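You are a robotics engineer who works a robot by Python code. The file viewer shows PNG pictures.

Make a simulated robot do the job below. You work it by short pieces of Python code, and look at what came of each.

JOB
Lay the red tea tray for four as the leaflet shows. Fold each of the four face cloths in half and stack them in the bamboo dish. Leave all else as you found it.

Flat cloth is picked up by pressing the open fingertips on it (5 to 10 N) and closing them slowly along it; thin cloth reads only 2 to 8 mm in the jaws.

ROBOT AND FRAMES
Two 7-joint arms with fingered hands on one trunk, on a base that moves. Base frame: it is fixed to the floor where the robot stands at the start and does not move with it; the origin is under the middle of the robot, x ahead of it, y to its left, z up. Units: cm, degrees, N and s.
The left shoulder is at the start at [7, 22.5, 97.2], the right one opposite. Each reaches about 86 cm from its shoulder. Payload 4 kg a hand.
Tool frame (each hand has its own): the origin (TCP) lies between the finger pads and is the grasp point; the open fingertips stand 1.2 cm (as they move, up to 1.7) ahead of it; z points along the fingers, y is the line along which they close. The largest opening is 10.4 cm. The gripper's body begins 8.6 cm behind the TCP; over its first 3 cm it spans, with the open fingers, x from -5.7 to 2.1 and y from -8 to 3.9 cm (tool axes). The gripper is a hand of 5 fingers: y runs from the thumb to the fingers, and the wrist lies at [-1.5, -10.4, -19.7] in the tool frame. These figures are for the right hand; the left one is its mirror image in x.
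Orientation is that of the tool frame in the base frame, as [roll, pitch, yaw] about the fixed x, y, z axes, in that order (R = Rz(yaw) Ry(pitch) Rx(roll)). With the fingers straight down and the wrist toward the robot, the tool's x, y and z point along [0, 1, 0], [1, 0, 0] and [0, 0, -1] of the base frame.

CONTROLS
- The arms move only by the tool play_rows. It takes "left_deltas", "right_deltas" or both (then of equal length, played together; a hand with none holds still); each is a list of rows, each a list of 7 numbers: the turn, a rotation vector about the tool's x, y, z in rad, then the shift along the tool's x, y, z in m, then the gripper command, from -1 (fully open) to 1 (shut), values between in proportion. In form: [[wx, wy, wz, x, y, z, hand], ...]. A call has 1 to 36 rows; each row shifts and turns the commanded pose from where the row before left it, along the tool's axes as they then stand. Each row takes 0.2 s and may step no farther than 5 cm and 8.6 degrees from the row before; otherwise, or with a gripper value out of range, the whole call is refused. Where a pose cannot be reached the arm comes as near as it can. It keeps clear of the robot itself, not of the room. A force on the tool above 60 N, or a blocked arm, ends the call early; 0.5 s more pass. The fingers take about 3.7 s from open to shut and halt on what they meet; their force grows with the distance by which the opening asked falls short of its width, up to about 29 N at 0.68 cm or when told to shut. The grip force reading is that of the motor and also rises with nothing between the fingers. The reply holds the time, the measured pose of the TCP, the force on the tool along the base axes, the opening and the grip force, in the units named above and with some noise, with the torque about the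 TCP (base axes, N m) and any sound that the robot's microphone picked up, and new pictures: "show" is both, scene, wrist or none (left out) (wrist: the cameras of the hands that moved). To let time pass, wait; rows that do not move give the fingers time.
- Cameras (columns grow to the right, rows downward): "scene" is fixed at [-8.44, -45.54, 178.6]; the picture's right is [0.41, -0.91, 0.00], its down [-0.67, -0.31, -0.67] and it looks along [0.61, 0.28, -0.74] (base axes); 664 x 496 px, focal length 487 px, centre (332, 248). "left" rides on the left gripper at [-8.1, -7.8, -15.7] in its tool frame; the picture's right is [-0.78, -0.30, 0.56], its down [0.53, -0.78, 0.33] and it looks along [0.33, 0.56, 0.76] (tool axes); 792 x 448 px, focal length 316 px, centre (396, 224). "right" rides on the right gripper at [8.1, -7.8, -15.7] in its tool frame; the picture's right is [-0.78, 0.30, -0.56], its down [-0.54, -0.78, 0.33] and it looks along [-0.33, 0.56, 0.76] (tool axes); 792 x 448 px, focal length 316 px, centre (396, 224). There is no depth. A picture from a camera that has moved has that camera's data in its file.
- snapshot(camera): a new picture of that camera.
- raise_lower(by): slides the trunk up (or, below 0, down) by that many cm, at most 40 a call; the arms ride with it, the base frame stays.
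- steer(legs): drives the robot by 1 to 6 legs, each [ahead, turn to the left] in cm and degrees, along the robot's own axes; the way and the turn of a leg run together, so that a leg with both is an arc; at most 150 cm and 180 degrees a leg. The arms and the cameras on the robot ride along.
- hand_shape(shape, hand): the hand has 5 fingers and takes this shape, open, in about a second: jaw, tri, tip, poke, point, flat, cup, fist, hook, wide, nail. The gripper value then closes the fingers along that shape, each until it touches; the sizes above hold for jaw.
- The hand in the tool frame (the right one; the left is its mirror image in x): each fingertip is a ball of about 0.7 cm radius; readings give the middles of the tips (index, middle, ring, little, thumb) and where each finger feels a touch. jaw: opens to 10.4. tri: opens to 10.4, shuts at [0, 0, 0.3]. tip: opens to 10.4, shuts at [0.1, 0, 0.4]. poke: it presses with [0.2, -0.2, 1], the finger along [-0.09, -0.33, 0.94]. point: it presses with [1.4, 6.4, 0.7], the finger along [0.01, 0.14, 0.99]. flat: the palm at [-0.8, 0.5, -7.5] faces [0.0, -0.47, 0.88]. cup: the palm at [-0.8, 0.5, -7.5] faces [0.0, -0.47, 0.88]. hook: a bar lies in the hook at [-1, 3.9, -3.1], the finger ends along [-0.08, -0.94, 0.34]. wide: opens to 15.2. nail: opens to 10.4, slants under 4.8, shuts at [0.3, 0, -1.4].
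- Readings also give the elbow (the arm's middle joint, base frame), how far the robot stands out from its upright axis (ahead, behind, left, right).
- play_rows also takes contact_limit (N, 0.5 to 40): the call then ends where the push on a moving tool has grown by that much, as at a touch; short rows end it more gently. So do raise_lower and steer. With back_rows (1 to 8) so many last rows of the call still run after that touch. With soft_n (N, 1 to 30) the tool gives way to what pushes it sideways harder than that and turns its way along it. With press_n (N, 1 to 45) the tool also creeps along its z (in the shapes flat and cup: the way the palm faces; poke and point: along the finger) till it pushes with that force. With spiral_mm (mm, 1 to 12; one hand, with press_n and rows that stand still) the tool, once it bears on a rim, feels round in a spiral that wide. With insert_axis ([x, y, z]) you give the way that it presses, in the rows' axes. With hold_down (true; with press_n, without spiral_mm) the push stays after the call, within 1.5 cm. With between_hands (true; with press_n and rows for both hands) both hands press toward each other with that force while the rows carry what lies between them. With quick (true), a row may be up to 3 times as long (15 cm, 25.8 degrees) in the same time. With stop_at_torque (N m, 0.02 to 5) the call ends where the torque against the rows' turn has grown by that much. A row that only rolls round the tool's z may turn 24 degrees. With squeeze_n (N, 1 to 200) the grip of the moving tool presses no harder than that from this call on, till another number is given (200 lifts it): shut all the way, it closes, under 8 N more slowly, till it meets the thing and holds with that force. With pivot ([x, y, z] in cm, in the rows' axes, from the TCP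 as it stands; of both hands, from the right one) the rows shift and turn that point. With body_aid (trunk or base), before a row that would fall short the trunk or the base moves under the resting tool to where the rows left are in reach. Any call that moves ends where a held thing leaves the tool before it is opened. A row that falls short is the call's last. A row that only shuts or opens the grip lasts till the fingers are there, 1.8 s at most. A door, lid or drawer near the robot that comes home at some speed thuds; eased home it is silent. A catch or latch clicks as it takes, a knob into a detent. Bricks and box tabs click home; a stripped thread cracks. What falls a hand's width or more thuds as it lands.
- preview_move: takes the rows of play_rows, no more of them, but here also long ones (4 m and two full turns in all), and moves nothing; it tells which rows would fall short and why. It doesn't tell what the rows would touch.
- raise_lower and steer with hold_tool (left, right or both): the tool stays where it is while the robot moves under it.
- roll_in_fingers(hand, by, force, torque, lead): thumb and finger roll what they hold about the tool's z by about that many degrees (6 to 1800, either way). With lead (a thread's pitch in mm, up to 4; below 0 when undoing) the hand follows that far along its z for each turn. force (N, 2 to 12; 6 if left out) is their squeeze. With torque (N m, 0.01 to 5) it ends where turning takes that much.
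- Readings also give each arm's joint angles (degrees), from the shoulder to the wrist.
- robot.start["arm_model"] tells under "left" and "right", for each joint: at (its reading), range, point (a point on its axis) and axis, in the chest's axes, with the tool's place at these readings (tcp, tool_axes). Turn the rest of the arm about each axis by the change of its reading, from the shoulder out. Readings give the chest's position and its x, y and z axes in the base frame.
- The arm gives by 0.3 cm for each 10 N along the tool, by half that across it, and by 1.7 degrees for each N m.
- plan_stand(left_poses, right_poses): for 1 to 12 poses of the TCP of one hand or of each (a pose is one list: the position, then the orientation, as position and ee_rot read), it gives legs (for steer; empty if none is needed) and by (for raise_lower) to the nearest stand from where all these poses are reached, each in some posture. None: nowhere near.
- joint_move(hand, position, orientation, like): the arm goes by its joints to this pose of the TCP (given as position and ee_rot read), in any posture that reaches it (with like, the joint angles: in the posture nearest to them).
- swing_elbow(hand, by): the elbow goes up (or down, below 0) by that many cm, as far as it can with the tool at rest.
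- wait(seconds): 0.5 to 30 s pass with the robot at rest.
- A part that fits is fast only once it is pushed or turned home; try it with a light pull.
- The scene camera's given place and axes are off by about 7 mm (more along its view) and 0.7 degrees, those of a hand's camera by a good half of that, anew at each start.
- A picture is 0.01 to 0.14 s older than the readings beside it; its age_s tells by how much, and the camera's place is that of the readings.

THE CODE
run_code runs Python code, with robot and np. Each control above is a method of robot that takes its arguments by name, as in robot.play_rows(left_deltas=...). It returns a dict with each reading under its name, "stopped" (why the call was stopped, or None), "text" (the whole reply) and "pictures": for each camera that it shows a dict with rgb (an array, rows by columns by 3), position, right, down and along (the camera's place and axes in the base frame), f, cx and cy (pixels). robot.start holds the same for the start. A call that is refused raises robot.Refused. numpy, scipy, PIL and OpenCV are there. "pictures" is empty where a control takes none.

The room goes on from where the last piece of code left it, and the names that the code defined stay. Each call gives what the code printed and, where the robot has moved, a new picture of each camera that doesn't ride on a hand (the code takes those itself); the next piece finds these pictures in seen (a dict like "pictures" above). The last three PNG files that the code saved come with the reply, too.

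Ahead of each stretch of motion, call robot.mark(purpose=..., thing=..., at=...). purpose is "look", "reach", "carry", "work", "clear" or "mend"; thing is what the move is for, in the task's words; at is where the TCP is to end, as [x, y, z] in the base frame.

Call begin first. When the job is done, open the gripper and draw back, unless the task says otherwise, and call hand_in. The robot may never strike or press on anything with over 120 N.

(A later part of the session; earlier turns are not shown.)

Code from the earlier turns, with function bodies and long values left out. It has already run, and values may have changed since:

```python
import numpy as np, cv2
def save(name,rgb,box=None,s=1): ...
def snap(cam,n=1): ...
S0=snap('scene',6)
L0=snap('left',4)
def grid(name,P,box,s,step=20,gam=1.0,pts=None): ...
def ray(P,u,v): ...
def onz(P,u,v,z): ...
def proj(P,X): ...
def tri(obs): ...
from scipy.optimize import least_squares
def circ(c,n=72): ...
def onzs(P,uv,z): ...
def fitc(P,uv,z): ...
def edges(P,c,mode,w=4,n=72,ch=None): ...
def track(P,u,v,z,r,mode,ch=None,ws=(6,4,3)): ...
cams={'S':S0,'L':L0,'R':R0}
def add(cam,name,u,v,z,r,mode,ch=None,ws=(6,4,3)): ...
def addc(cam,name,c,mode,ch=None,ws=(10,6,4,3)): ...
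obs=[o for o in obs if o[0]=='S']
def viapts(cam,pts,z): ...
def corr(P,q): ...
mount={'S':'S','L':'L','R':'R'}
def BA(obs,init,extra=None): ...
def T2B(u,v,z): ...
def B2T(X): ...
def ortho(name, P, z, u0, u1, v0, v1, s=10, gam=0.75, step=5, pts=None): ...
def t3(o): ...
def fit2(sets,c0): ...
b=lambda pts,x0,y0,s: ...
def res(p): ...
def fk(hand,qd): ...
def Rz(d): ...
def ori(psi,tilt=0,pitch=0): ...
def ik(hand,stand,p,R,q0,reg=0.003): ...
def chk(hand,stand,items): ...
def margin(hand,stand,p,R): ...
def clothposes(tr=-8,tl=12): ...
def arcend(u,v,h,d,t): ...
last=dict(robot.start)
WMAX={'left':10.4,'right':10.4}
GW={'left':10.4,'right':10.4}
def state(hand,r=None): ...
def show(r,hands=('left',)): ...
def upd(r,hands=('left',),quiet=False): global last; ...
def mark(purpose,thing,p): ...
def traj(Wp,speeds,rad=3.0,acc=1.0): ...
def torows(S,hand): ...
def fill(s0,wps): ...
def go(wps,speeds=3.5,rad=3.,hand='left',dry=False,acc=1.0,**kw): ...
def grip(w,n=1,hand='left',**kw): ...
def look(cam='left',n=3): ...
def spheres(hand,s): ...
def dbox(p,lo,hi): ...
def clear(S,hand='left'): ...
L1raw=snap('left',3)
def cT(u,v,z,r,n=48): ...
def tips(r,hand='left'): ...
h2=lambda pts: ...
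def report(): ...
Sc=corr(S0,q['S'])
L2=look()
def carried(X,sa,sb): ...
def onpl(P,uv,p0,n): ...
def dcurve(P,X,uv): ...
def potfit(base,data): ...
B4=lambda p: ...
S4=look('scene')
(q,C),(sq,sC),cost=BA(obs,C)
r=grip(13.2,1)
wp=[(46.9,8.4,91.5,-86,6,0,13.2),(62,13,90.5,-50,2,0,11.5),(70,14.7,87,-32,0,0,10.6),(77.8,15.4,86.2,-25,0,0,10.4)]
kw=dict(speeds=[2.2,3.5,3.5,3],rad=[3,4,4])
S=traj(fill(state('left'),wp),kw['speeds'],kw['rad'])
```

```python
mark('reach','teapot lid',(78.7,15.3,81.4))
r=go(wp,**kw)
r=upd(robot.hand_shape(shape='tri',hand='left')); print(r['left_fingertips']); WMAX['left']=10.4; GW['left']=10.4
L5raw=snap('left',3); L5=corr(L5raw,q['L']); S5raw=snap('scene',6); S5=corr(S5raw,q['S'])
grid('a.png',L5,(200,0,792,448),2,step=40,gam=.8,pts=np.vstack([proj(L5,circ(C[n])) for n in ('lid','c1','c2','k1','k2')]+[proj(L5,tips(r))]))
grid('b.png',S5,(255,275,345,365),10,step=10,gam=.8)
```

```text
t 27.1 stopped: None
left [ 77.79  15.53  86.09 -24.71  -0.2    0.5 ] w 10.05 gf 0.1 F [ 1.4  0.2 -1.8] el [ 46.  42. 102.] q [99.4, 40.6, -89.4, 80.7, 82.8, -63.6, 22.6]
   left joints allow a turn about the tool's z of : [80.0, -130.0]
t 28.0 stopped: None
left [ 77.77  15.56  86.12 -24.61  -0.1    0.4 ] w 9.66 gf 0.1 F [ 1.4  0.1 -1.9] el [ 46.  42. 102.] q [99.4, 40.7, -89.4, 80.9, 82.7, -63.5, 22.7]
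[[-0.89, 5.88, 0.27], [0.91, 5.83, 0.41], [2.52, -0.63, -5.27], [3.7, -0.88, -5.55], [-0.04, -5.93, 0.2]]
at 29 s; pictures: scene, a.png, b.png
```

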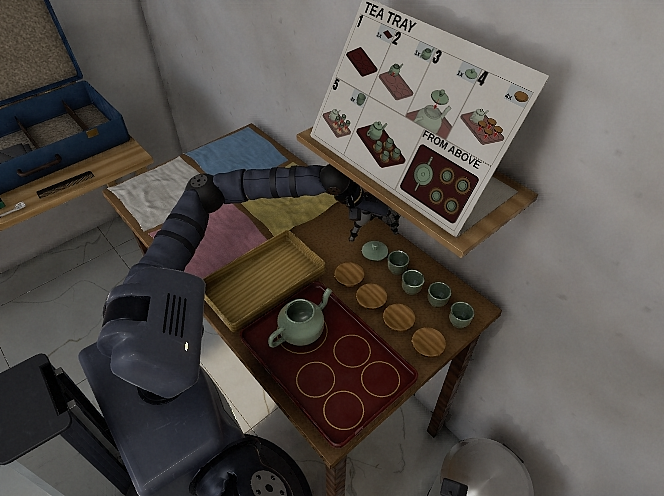

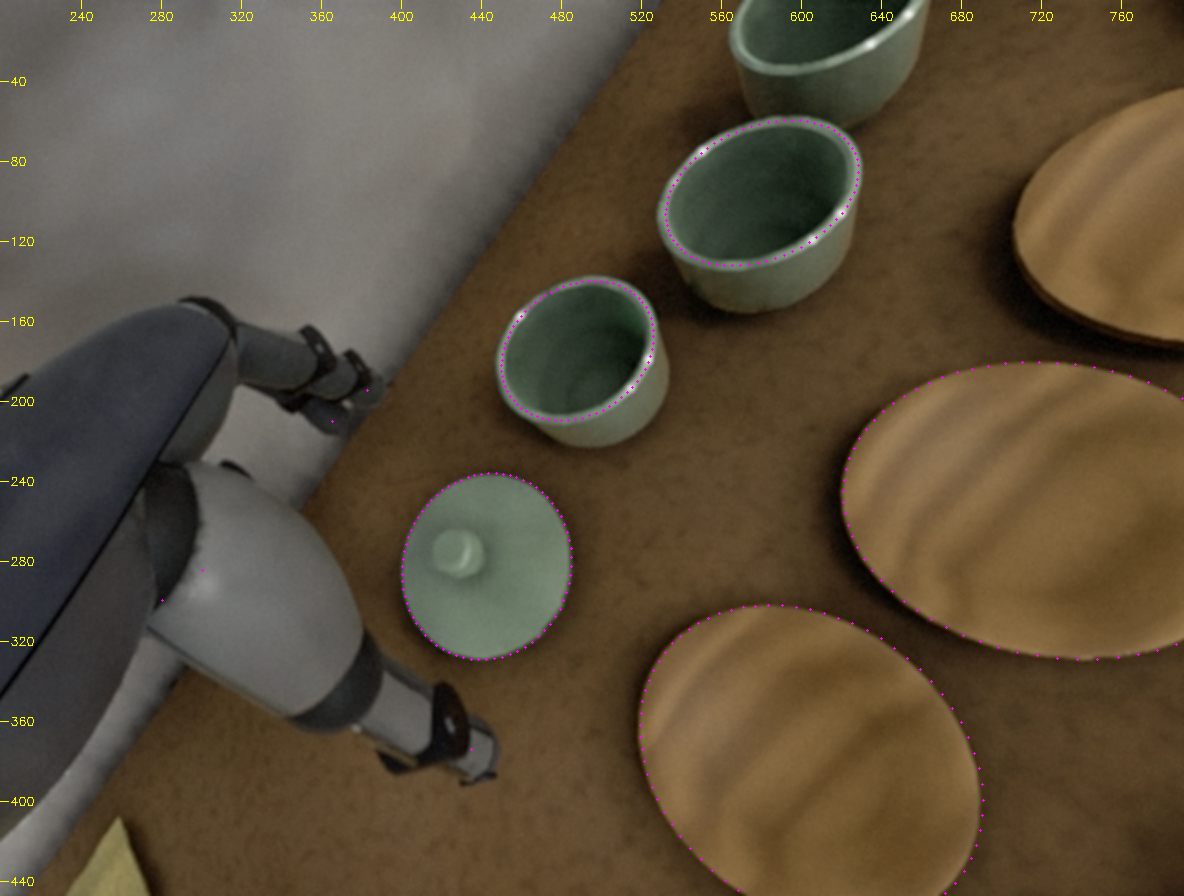

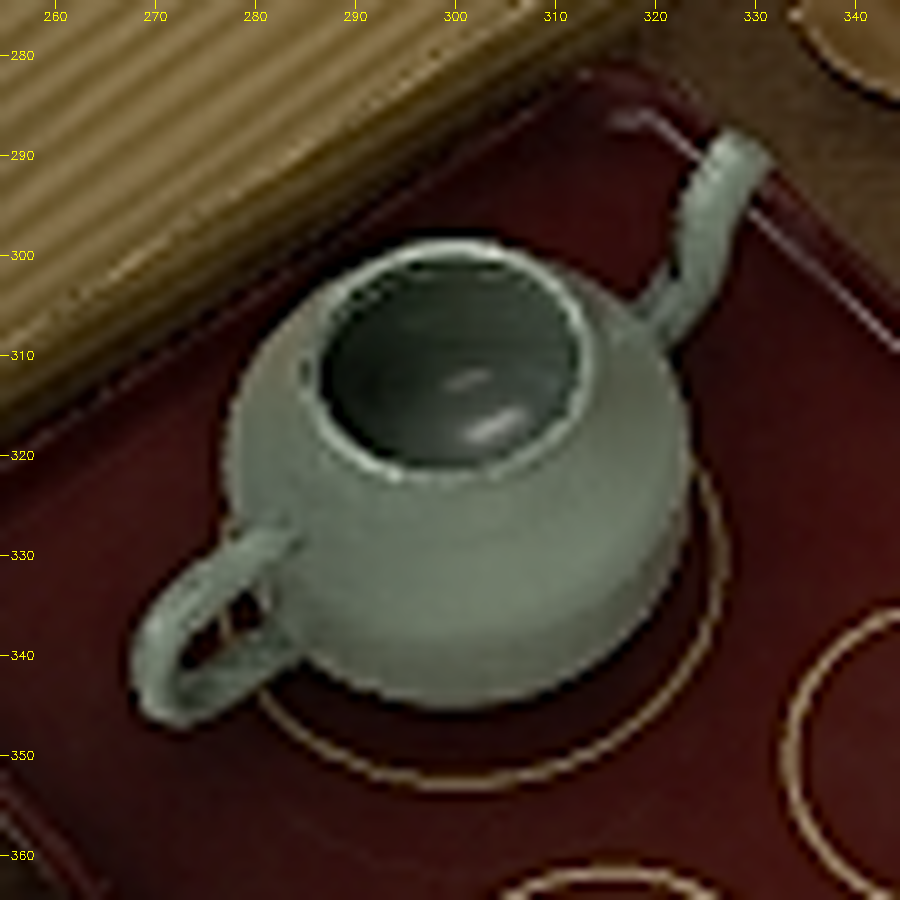

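```python
cams['L5']=L5raw; mount['L5']='L'
addc('L5','lid',C['lid'],'fall',None,(4,3)); addc('L5','k1',C['k1'],'fall',[1,.5,0],(4,3)); addc('L5','k2',C['k2'],'fall',[1,.5,0],(4,3))
addc('L5','c1',C['c1'],'peak',None,(4,4)); addc('L5','c2',C['c2'],'peak',None,(4,4))
(q,C),(sq,sC),cost=BA(obs,C); report()
Sc=corr(S0,q['S']);Lc=corr(L0,q['L']);L1=corr(L1raw,q['L']);L5=corr(L5raw,q['L']);S5=corr(S5raw,q['S'])
def refit(P,c,mode,ch=None,ws=(4,3)):
    for w in ws: e=edges(P,c,mode,w,n=120,ch=ch); c=fitc(P,e,c[2])
    return c
for n in ('r1','r2','r3','r4'): c=refit(S5,C[n],'peak'); print(n,(B2T(c[:3])-B2T(C[n][:3])).round(2))
e=b([(450,248),(520,262),(570,305),(587,360),(560,430),(500,466),(430,476),(360,460),(318,410),(312,360),(340,300),(390,262)],255,275,10)
for z in (86.9,87.1,87.3): c=fitc(S5,e,z); print('pot',B2T(c[:3]).round(2),c[3].round(2))
print('spout',B2T(onz(S5,328.3,289.3,87.7)).round(2),'handle',B2T(onz(S5,269.3,340,83.9)).round(2))
print('knob top',t3([(Sc,374.5,244.3),(Lc,511.3,139.4),(L1,410.5,159.5),(L5,425.5,275.5)]))
grid('a.png',L5,(390,225,500,335),8,step=10,gam=1.0); grid('b.png',L2,(340,85,440,195),8,step=10,gam=1.0)
print(last['left_fingertips'])
```

```text
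L5 lid [ 78.29 -19.5   79.16   3.69] 120
L5 k1 [ 67.07 -16.05  79.63   3.85] 58
L5 k2 [ 63.01 -24.06  79.63   3.76] 36
L5 c1 [ 74.99 -27.22  82.65   2.69] 120
L5 c2 [ 70.19 -32.8   82.65   2.68] 120
335.3289567424415
S [-0.1  -0.16 -0.49  0.25 -0.08  0.07] [0.2  0.21 0.16 0.09 0.09 0.07]
L [-0.27  0.43 -0.4  -0.19  0.22  0.13] [0.08 0.04 0.11 0.04 0.05 0.06]
R [ 0.41  0.05 -0.62  0.05 -0.16  0.19] [0.1  0.08 0.12 0.08 0.07 0.08]
c1 [78.89  7.06 83.2 ] 2.64 [0.02 0.03 0.15 0.01]
c2 [76.87  0.09 83.2 ] 2.64 [0.02 0.03 0.15 0.01]
c3 [78.87 -6.88 83.2 ] 2.64 [0.05 0.04 0.15 0.01]
c4 [ 78.28 -14.44  83.2 ] 2.64 [0.06 0.05 0.15 0.01]
k1 [67.42 13.66 80.21] 3.88 [0.02 0.02 0.15 0.01]
k2 [66.77  4.78 80.21] 3.88 [0.02 0.03 0.15 0.01]
k3 [67.49 -4.35 80.21] 3.88 [0.03 0.03 0.15 0.01]
k4 [ 67.7  -13.8   80.21] 3.88 [0.04 0.04 0.15 0.01]
lid [78.68 15.31 79.73] 3.65 [0.02 0.03 0.15 0.01]
pot [78.58 28.51 87.03] 3.19 [0.04 0.03 0.15 0.01]
r1 [52.93 -3.4  79.28] 4.22 [0.02 0.03 0.14 0.  ]
r2 [ 52.93 -12.79  79.28] 4.22 [0.02 0.04 0.14 0.  ]
r3 [41.92 -3.42 79.28] 4.22 [0.02 0.03 0.14 0.  ]
r4 [ 41.92 -12.81  79.28] 4.22 [0.02 0.04 0.14 0.  ]
rP [47.42  8.41 79.28] 6.02 [0.02 0.02 0.14 0.01]
r1 [ 0.01 -0.    0.  ]
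r2 [ 0.   -0.01  0.  ]
r3 [0.02 0.02 0.  ]
r4 [0.   0.02 0.  ]
pot [47.68  8.88 86.9 ] 3.18
pot [47.6   8.76 87.1 ] 3.17
pot [47.52  8.64 87.3 ] 3.16
spout [56.29  8.72 87.7 ] handle [38.76  8.78 83.9 ]
knob top (array([78.5, 15.3, 82.2]), [array([ 0.4, -0.2]), array([-0.3,  0.3]), array([ 0.3, -0.3]), array([0.2, 0.5])])
[[-0.89, 5.88, 0.27], [0.91, 5.83, 0.41], [2.52, -0.63, -5.27], [3.7, -0.88, -5.55], [-0.04, -5.93, 0.2]]
at 29 s; pictures: a.png, b.png
```

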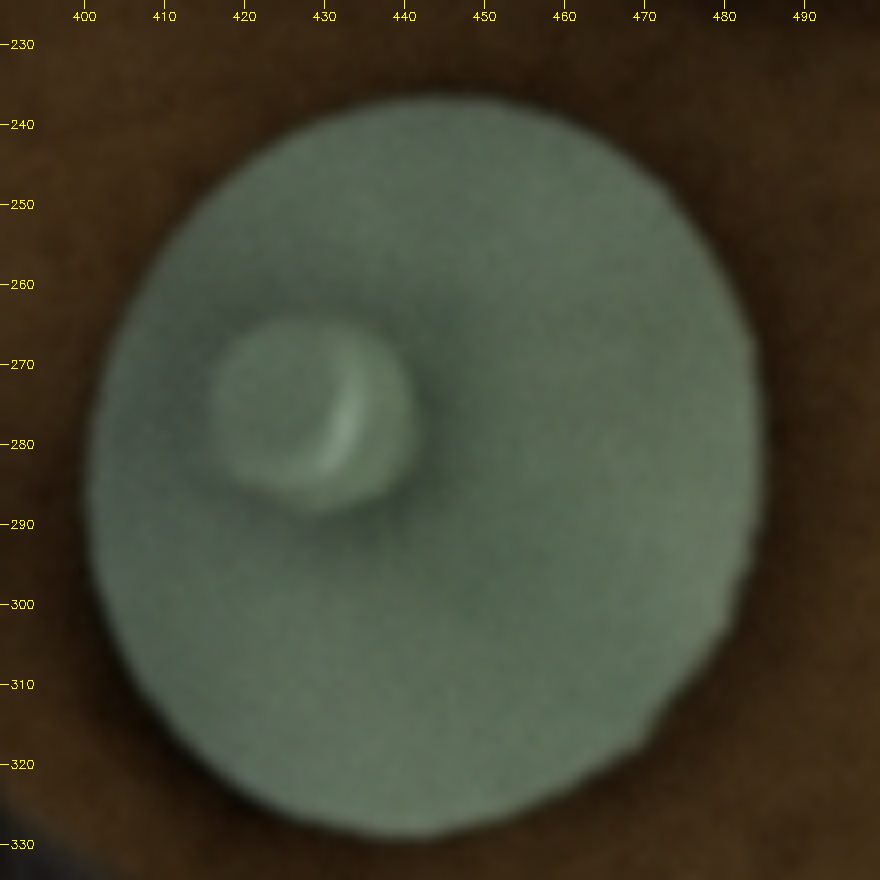

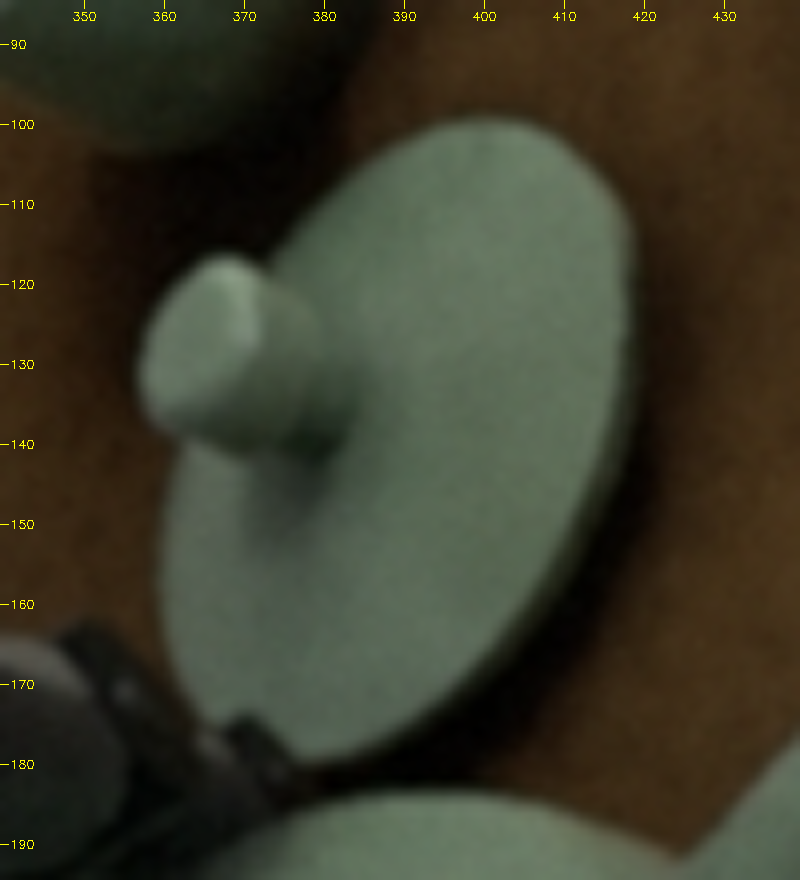

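```python
obs=[o for o in obs if not(o[0]=='L5' and o[1][0]=='k')]
g2=lambda pts: b(pts,200,0,2)
for n,pts in (('k1',[(775,605),(900,648),(975,765),(960,875),(700,858),(641,735),(680,640)]),('k2',[(1030,362),(1170,392),(1090,658),(930,620),(842,495),(900,400)])):
    addc('L5',n,viapts('L5',g2(pts),79.6),'fall',[1,.5,0],(3,3))
(q,C),(sq,sC),cost=BA(obs,C); report()
Sc=corr(S0,q['S']);Lc=corr(L0,q['L']);L1=corr(L1raw,q['L']);L5=corr(L5raw,q['L']);S5=corr(S5raw,q['S'])
print('knob top',t3([(Sc,374.5,244.3),(Lc,511.3,139.4),(L1,410.5,159.5),(L5,425.5,275.5)]))
grid('a.png',L5,(330,160,470,410),4,step=10,gam=.7,pts=np.vstack([proj(L5,tips(last))]+[proj(L5,t+.7*(np.outer(np.cos(np.arange(0,6.3,.4)),L5['right'])+np.outer(np.sin(np.arange(0,6.3,.4)),L5['down']))) for t in tips(last)[[0,1,4]]]))
```

```text
L5 k1 [ 67.3  -16.43  79.6    3.96] 96
L5 k2 [ 62.97 -24.44  79.6    3.96] 87
62.30059409374336
S [-0.12  0.06 -0.14  0.15 -0.    0.19] [0.2  0.21 0.15 0.09 0.09 0.07]
L [ 0.05  0.68  0.08 -0.01  0.37  0.09] [0.08 0.04 0.1  0.04 0.05 0.05]
R [ 0.15  0.27 -0.15 -0.08 -0.19  0.25] [0.09 0.08 0.11 0.08 0.07 0.08]
c1 [78.93  6.98 82.54] 2.65 [0.02 0.03 0.14 0.01]
c2 [76.91 -0.01 82.54] 2.65 [0.02 0.03 0.14 0.01]
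c3 [78.92 -7.02 82.54] 2.65 [0.05 0.04 0.14 0.01]
c4 [ 78.32 -14.58  82.54] 2.65 [0.06 0.05 0.14 0.01]
k1 [67.59 13.52 79.52] 3.92 [0.02 0.02 0.13 0.01]
k2 [66.97  4.53 79.52] 3.92 [0.02 0.02 0.13 0.01]
k3 [67.57 -4.48 79.52] 3.92 [0.03 0.03 0.13 0.01]
k4 [ 67.76 -13.9   79.52] 3.92 [0.04 0.04 0.13 0.01]
lid [78.74 15.24 79.06] 3.65 [0.02 0.02 0.14 0.01]
pot [78.74 28.47 86.32] 3.2 [0.04 0.03 0.14 0.01]
r1 [52.97 -3.47 78.63] 4.22 [0.02 0.03 0.13 0.  ]
r2 [ 52.95 -12.87  78.63] 4.22 [0.02 0.04 0.13 0.  ]
r3 [41.95 -3.45 78.63] 4.22 [0.02 0.03 0.13 0.  ]
r4 [ 41.93 -12.86  78.63] 4.22 [0.02 0.04 0.13 0.  ]
rP [47.49  8.36 78.63] 6.02 [0.02 0.02 0.13 0.01]
knob top (array([78.6, 15.2, 81.6]), [array([ 0.2, -0.2]), array([-0.3,  0.6]), array([ 0.3, -0.2]), array([-0.1, -0.5])])
at 29 s; pictures: a.png
```

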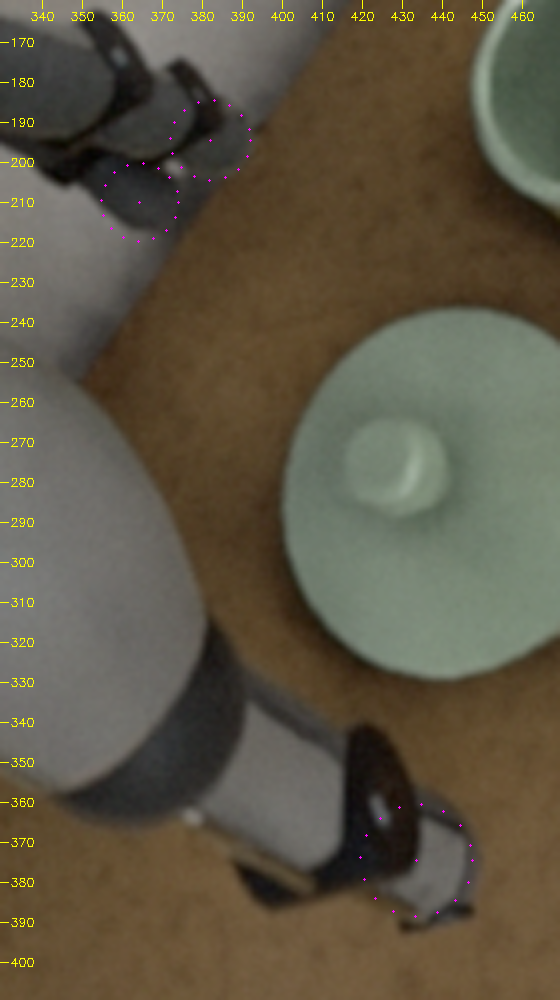

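```python
e=b([(450,248),(520,262),(570,305),(587,360),(560,430),(500,466),(430,476),(360,460),(318,410),(312,360),(340,300),(390,262)],255,275,10)
potc=fitc(S5,e,86.97); print('pot',B2T(potc[:3]).round(2),potc[3].round(2))
def yv(psi): return np.array([np.cos(np.radians(psi)),np.sin(np.radians(psi))])
p=np.array([78.72,15.24])-.13*yv(-25)
r=go([(p[0],p[1],83.6,-25,0,0,5.6),(p[0],p[1],81.6,-25,0,0,3.4)],speeds=[.45,.45],rad=1); print(r['left_fingertips'])
L6=look(); grid('a.png',L6,(300,170,520,390),4,gam=.8,pts=np.vstack([proj(L6,circ(C['lid'])),proj(L6,tips(r))]))
```

```text
pot [47.48  8.43 86.97] 3.15
t 34.1 stopped: None
left [ 78.59  15.26  81.56 -25.21   0.2   -0.1 ] w 3.31 gf 0.1 F [0.3 0.7 0.6] el [ 46.  41. 100.] q [95.3, 40.4, -91.4, 80.6, 79.7, -57.9, 23.2]
   left joints allow a turn about the tool's z of : [70.0, -120.0]
[[-0.88, 2.13, 0.37], [0.92, 2.19, 0.26], [2.39, -0.75, -5.63], [3.65, -0.83, -6.16], [-0.06, -2.19, 0.21]]
at 34 s; pictures: scene, a.png
```

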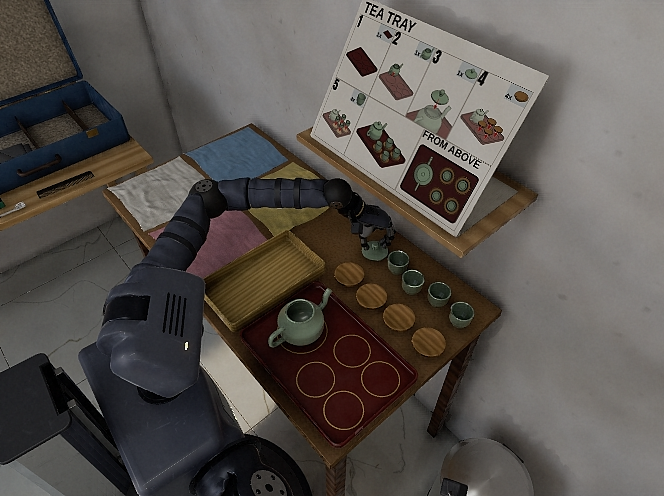

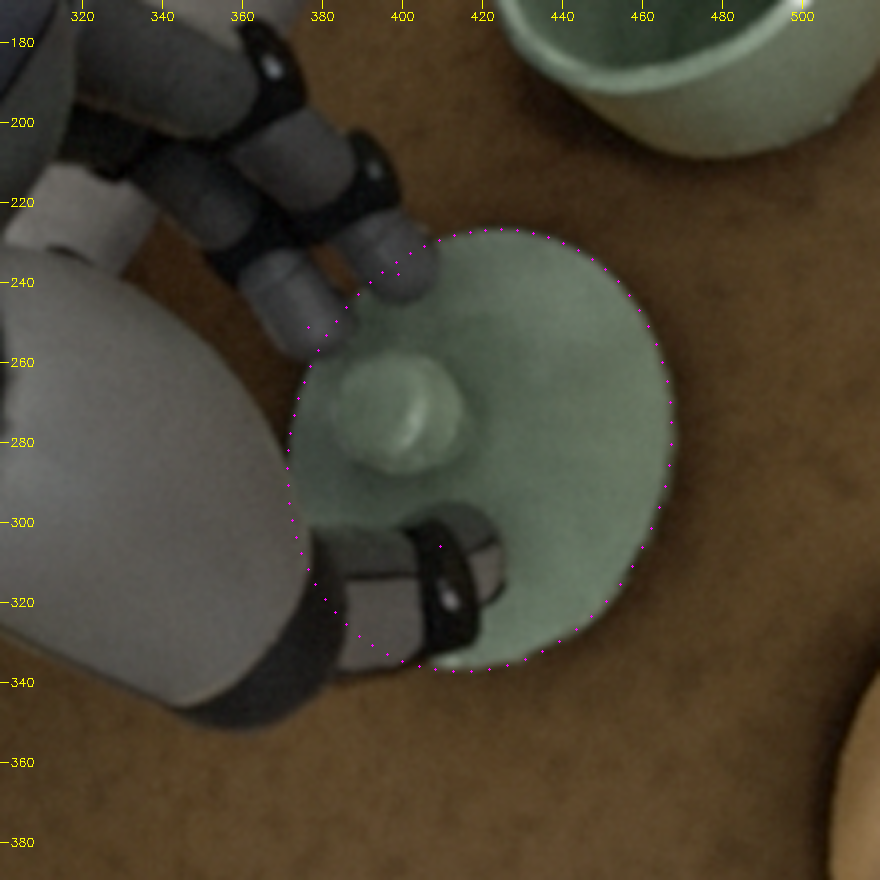

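```python
r=go([(p[0],p[1],81.2,-25,0,0,2.6)],speeds=.45)
r=grip(0,1,squeeze_n=8); print(r['left_fingertips'])
sg=state('left')
L7=look(); grid('a.png',L7,(300,170,520,390),4,gam=.8,pts=np.vstack([proj(L7,circ(C['lid'])),proj(L7,tips(r))]))
```

```text
t 35.0 stopped: None
left [ 78.61  15.33  81.19 -25.11  -0.3    0.  ] w 2.69 gf 0.0 F [0.5 1.  0.8] el [ 46.  41. 100.] q [94.8, 40.5, -91.3, 80.4, 80.1, -57.6, 22.8]
   left joints allow a turn about the tool's z of : [70.0, -120.0]
t 36.5 stopped: None
left [ 78.61  15.33  81.21 -25.21  -0.3    0.  ] w 0.81 gf 5.6 F [0.6 1.3 1.1] el [ 46.  41. 100.] q [94.8, 40.5, -91.3, 80.4, 80.0, -57.6, 22.9]
   left_mean force : [1.01, 0.71, 0.92]
   left_touch : [[-0.53, 0.71, 0.47], [0.46, 0.73, 0.52], None, None, [0.05, -0.9, 0.42]]
   right_mean force : [0.55, -0.14, -1.48]
   left joints allow a turn about the tool's z of : [70.0, -120.0]
[[-1.01, 1.09, 0.43], [0.81, 1.2, 0.42], [2.49, -0.66, -5.98], [3.55, -0.79, -6.52], [-0.04, -1.33, 0.27]]
at 36 s; pictures: scene, a.png
```

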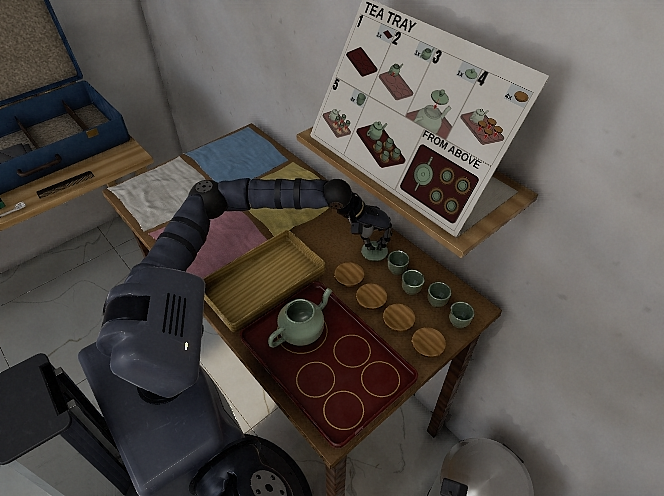

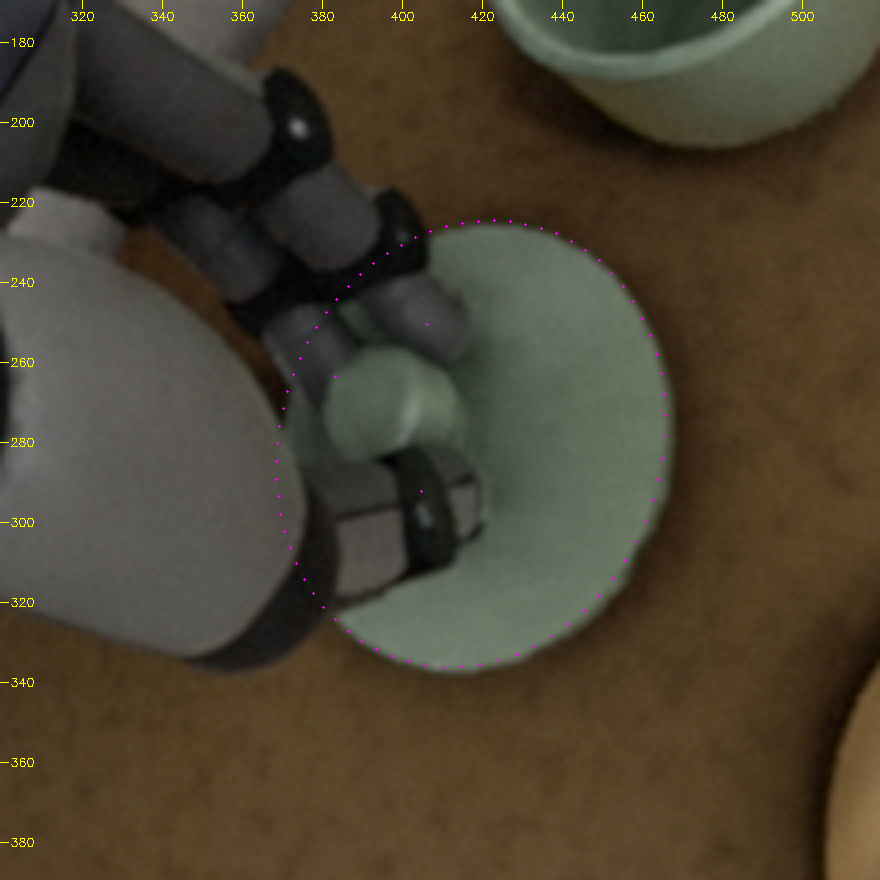

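```python
mark('carry','teapot lid',(47.4,8.5,89.4))
wp=[(78.3,15.3,86),(69,16,88),(60,15,93),(47.4,8.5,93.3),(47.4,8.5,91.2)]
kw=dict(speeds=[1.6,3,3,3,1.5],rad=[2.5,4,4,2],acc=.8)
clear(traj(fill(state('left'),wp),kw['speeds'],kw['rad']))
r=go(wp,**kw)
L8=look(); S8=look('scene',5); s8=state('left')
grid('a.png',L8,(320,190,540,410),4,gam=.8,pts=np.vstack([proj(L8,carried(circ(C['lid']),sg,s8)),proj(L8,circ(potc))]))
grid('b.png',S8,(255,265,345,355),9,step=10,gam=.8,pts=np.vstack([proj(S8,carried(circ(C['lid']),sg,s8)),proj(S8,circ(potc))]))
```

```text
shelf clearance 2.0 at row 5 wall 3.7
t 40.4 stopped: None
left [ 47.39   8.24  91.16 -25.21  -0.3    0.  ] w 0.76 gf 5.1 F [ 0.1 -0.4 -2.1] el [ 41.  45. 108.] q [115.9, 47.6, -82.7, 139.6, 86.1, -82.5, 74.7]
   left_touch : [[-0.44, 0.74, 0.49], [0.55, 0.7, 0.53], None, None, [0.04, -0.9, 0.43]]
   left joints allow a turn about the tool's z of : [230.0, -150.0]
at 40 s; pictures: scene, a.png, b.png
```

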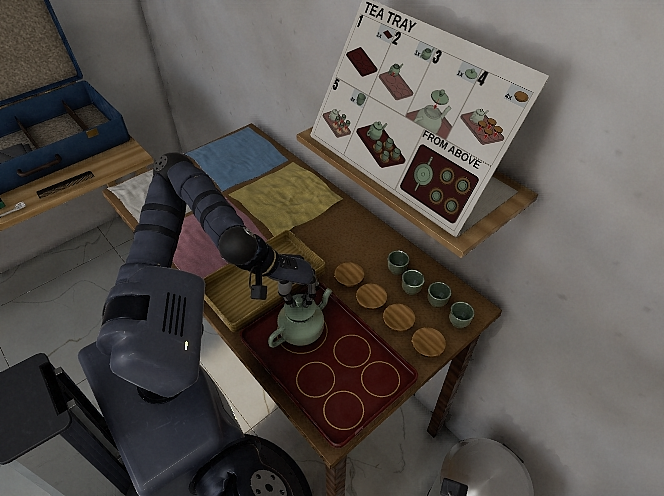

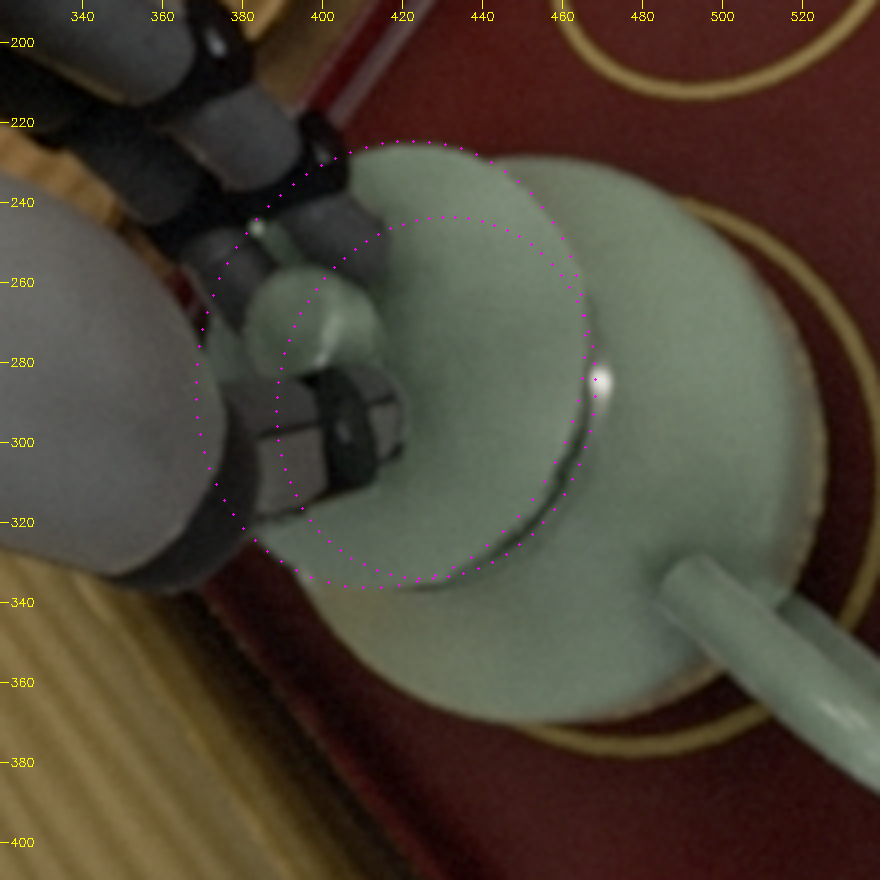

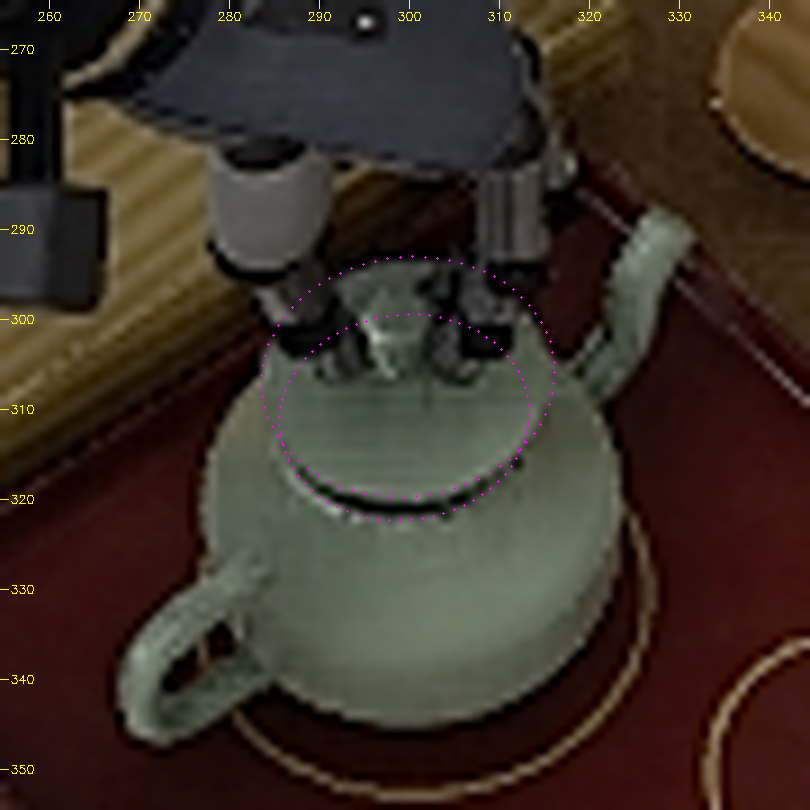

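```python
def fitfix(P,uv,z,rad):
    X=onzs(P,uv,z)[:,:2]
    r=least_squares(lambda p:np.linalg.norm(X-p,axis=1)-rad,X.mean(0)*0+C0[:2],loss='soft_l1',f_scale=0.05); return B2T(np.r_[r.x,z]).round(2)
for n in ('r3','r1','r4'):
    try: c=refit(L8,C[n],'peak',None,(5,4)); print(n,(B2T(c[:3])-B2T(C[n][:3])).round(2),c[3].round(2))
    except Exception as ex: print(ex)
G=lambda p:b(p,320,190,4)
C0=C['rP']; print('rP',fitfix(L8,G([(700,207),(790,265),(860,370),(855,620),(750,722),(640,746),(540,733)]),78.63,6.02),B2T(C0[:3]))
C0=potc; print('rim',fitfix(L8,G([(600,382),(592,450),(565,510),(520,560),(460,590)]),86.97,3.2))
lc=carried(C['lid'][None,:3],sg,s8)[0]; C0=lc; print('lid pred',B2T(lc).round(2),'seen',fitfix(L8,G([(410,143),(480,160),(540,210),(580,310),(582,400),(555,480),(500,548),(430,584),(300,570)]),lc[2],3.68))
def sphfit(P,uv,z,rad=None):
    def f(p):
        c=np.r_[p[:2],z]; o=c-P['position']
        return [np.linalg.norm(o-ray(P,*a)*(o@ray(P,*a)))-p[2] for a in uv]
    s=least_squares(f,[*onz(P,*np.mean(uv,0),z)[:2],5.2]); return B2T(np.r_[s.x[:2],z]).round(2),s.x[2].round(2)
print('body now',sphfit(L8,G([(540,156),(640,176),(740,245),(805,350),(827,460),(795,590),(660,700),(560,724),(450,705),(350,645),(300,580)]),82.95))
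print('body L1',sphfit(L1,b([(320,642),(410,665),(510,750),(542,870),(510,975),(430,1045),(320,1070),(220,1040),(170,990),(220,680)],340,0,3),82.3),B2T(C['pot'][:3]))
```

```text
r3 [0.04 0.04 0.  ] 4.22
r1 [0.05 0.01 0.  ] 4.22
r4 [0.02 0.05 0.  ] 4.22
rP [47.51  8.42 78.63] [47.48734692  8.36109966 78.6328654 ]
rim [47.34  8.56 86.97]
lid pred [47.51  8.16 89.01] seen [47.45  8.23 89.01]
body now (array([47.27,  8.29, 82.95]), np.float64(5.41))
body L1 (array([78.28, 28.72, 82.3 ]), np.float64(5.31)) [78.7390644  28.46691298 86.31976953]
at 40 s; pictures: none, as the robot has not moved
```

```python
r=go([(47.38,8.52,90.7,-25,0,0),(47.38,8.52,88.8)],speeds=[.4,.3],rad=.25,contact_limit=5)
L9=look(); s9=state('left')
grid('a.png',L9,(320,190,540,410),4,gam=.8,pts=np.vstack([proj(L9,carried(circ(C['lid']),sg,s9))]))
S9=look('scene',5); grid('b.png',S9,(255,265,345,355),9,step=10,gam=.8)
```

```text
t 42.5 stopped: stopped in row 8 (left hand): the force on the tool changed by as much as was asked; the commanded pose now lies on the row's line, as far along as the tool got
left [ 47.43   8.55  89.48 -24.71   0.2   -0.2 ] w 0.9 gf 7.4 F [ 0.7 -0.4  0.8] el [ 42.  45. 107.] q [114.0, 48.0, -84.2, 141.4, 82.5, -82.3, 76.2]
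   left_touch : [[-0.53, 0.67, 0.38], [0.63, 0.79, 0.61], None, None, [0.0, -0.9, 0.28]]
   left joints allow a turn about the tool's z of : [240.0, -150.0]
   stopped in row 8 (left hand) : the force on the tool changed by as much as was asked; the commanded pose now lies on the row's line, as far along as the tool got
at 42 s; pictures: scene, a.png, b.png
```

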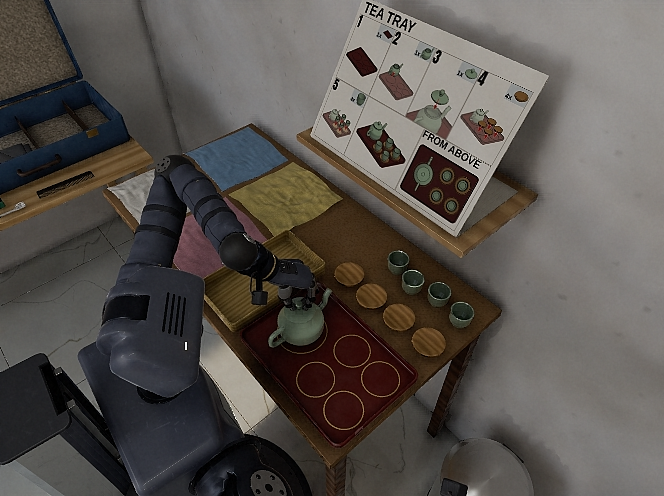

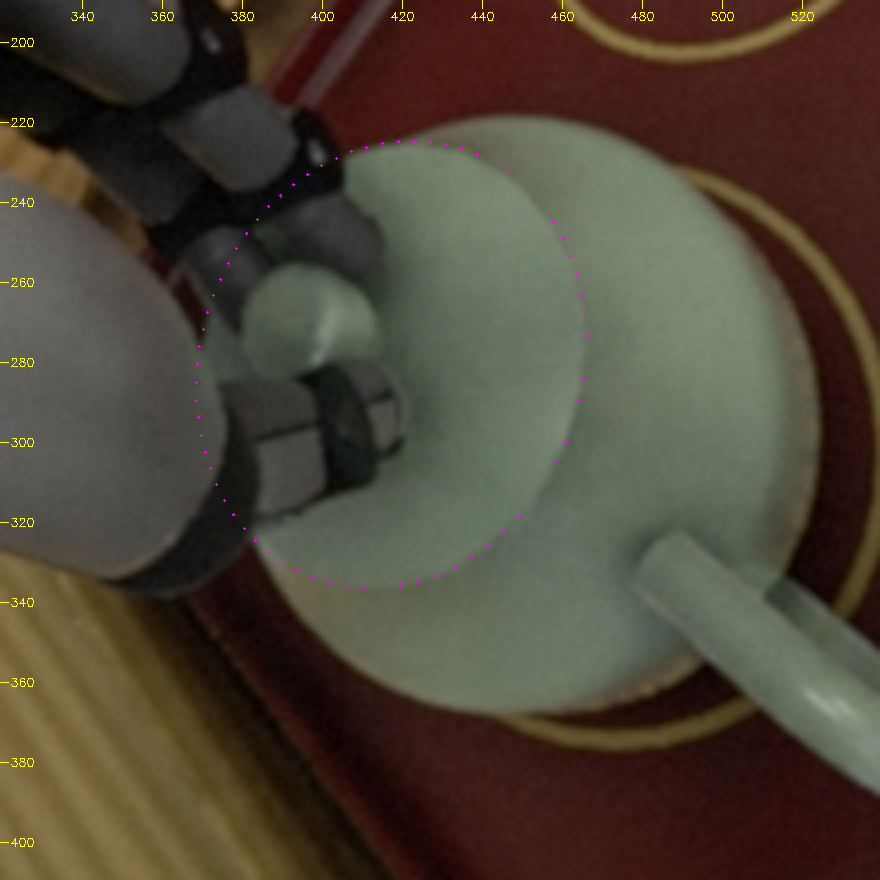

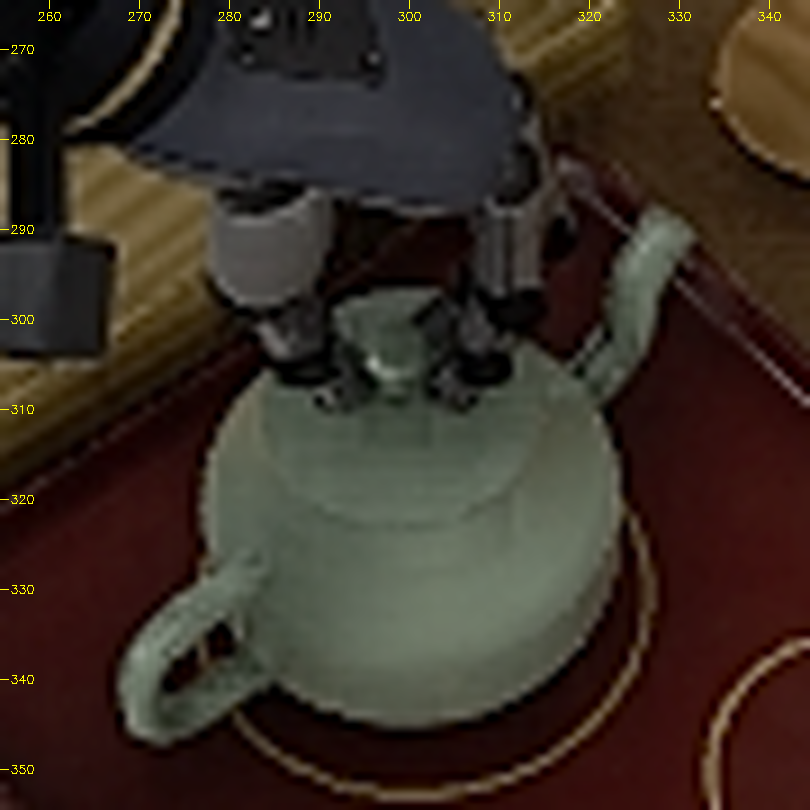

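```python
K={n:B2T(C[n][:3]) for n in C}
mark('clear','teapot lid',(47.4,8.5,92))
r=grip(2.6,1)
mark('reach','coaster 1',(*K['k1'][:2],79.5))
k=K['k1']
wp=[(47.6,8.6,92.6,-25,0,0,4.2),(62,14,92,-28,0,0,7.5),(k[0],k[1],85.5,-30,0,0,9.4),(k[0],k[1],82,-30,0,0,9.8)]
kw=dict(speeds=[1.6,2.8,2.6,1.6],rad=[2,4,2.5])
clear(traj(fill(state('left'),wp),kw['speeds'],kw['rad']))
r=go(wp,**kw); print(r['left_fingertips'])
P=look(); S=look('scene',5)
grid('a.png',P,(200,0,792,448),2,step=40,gam=.8,pts=np.vstack([proj(P,circ(C[n])) for n in ('c1','c2','k1','k2')]+[proj(P,tips(r))]))
grid('b.png',S,(255,265,345,355),9,step=10,gam=.8,pts=proj(S,circ(np.r_[potc[:2],87.27,3.65],36)))
```

```text
t 44.0 stopped: None
left [ 47.44   8.56  89.45 -24.71   0.2   -0.2 ] w 2.53 gf 0.2 F [ 0.7 -0.4  0.1] el [ 42.  45. 107.] q [114.0, 48.0, -84.2, 141.4, 82.5, -82.3, 76.2]
   left_mean force : [0.42, -0.71, 0.44]
   right_mean force : [0.49, -0.1, -0.97]
   left joints allow a turn about the tool's z of : [240.0, -150.0]
shelf clearance 6.4 at row 11 wall 14.6
t 47.4 stopped: None
left [ 67.56  13.5   81.89 -30.01   0.1    0.2 ] w 9.54 gf 0.1 F [0.6 1.1 0.2] el [ 43.  46. 100.] q [96.6, 50.8, -90.9, 107.3, 74.6, -61.8, 35.8]
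   left joints allow a turn about the tool's z of : [180.0, -170.0]
[[-0.9, 5.46, 0.41], [0.9, 5.6, 0.43], [2.46, -0.67, -5.5], [3.67, -0.76, -6.18], [0.13, -5.62, 0.21]]
at 47 s; pictures: scene, a.png, b.png
```

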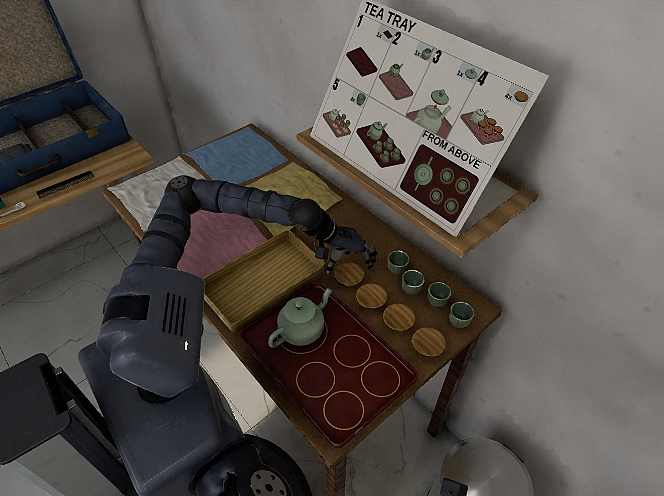

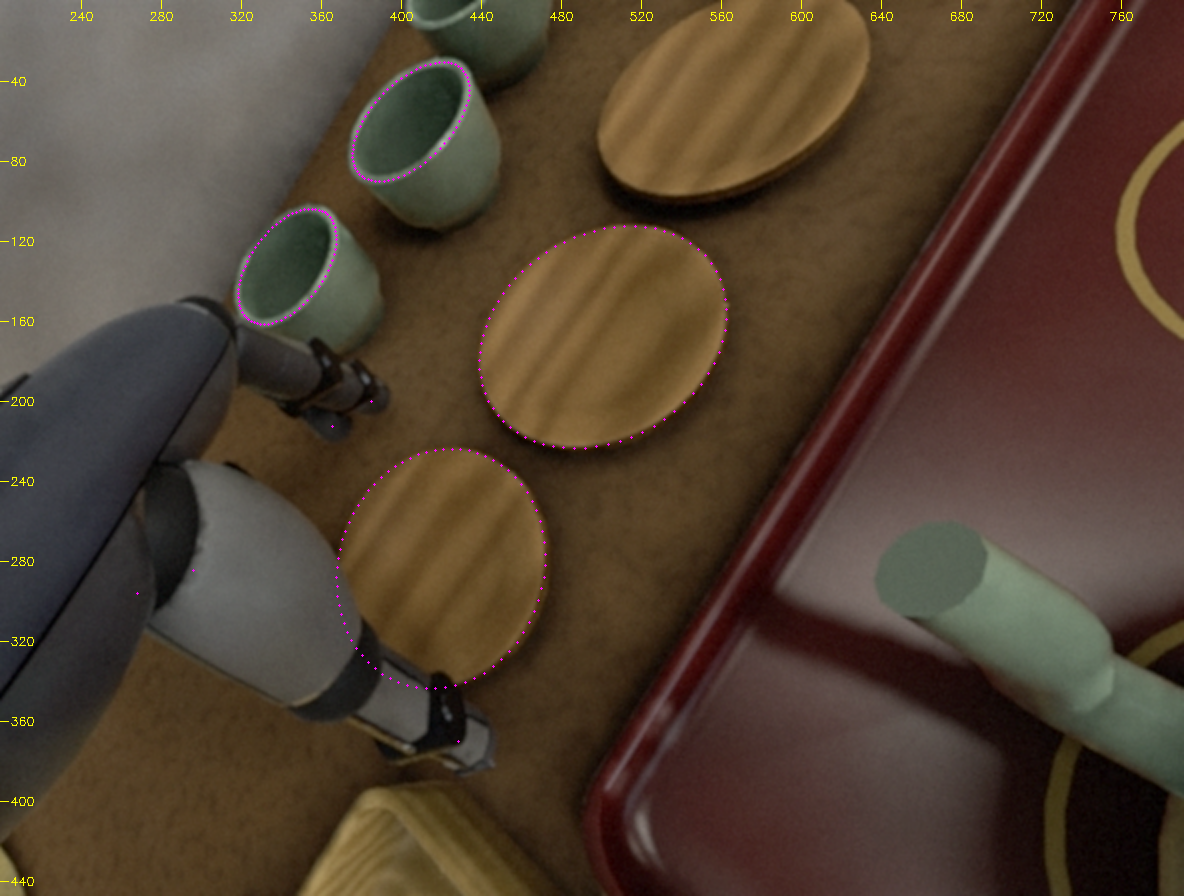

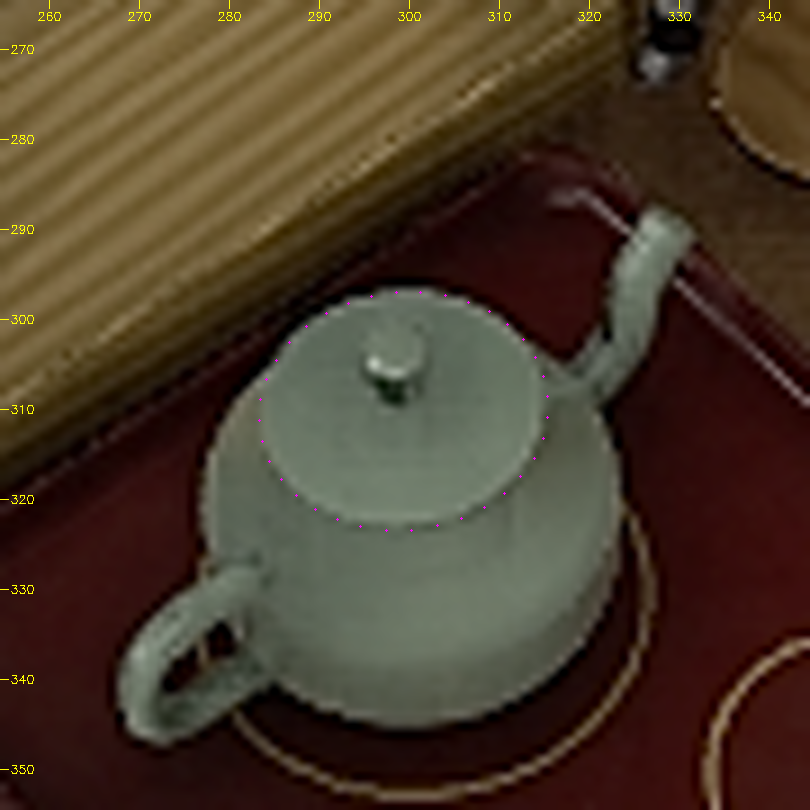

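```python
r=go([(k[0],k[1],79.5,-30,0,0,9.0)],speeds=1.2)
r=grip(0,1,squeeze_n=10); print(r['left_fingertips']); sg=state('left')
P=look(); grid('a.png',P,(300,170,520,390),4,gam=.8,pts=np.vstack([proj(P,circ(C['k1'])),proj(P,tips(r))]))
```

```text
t 48.4 stopped: None
left [ 67.59  13.58  79.55 -30.01   0.1    0.2 ] w 8.97 gf 0.1 F [ 0.2  0.6 -1. ] el [43. 46. 99.] q [94.0, 51.0, -91.7, 107.8, 71.7, -59.7, 36.7]
   left joints allow a turn about the tool's z of : [180.0, -170.0]
t 50.1 stopped: None
left [ 67.58  13.57  79.52 -30.01   0.1    0.2 ] w 7.15 gf 9.7 F [ 0.2  0.6 -1. ] el [43. 46. 99.] q [94.0, 51.0, -91.7, 107.8, 71.7, -59.7, 36.8]
   left_mean force : [0.42, 0.51, -1.06]
   left_touch : [[-0.79, 3.62, 0.48], [0.85, 3.58, 0.43], None, None, [0.12, -4.02, 0.2]]
   right_mean force : [0.35, 0.01, -0.93]
   left joints allow a turn about the tool's z of : [180.0, -170.0]
[[-0.89, 4.18, 0.41], [0.95, 4.11, 0.43], [2.5, -0.71, -6.08], [3.58, -0.75, -6.64], [0.04, -4.46, 0.26]]
at 50 s; pictures: scene, a.png
```

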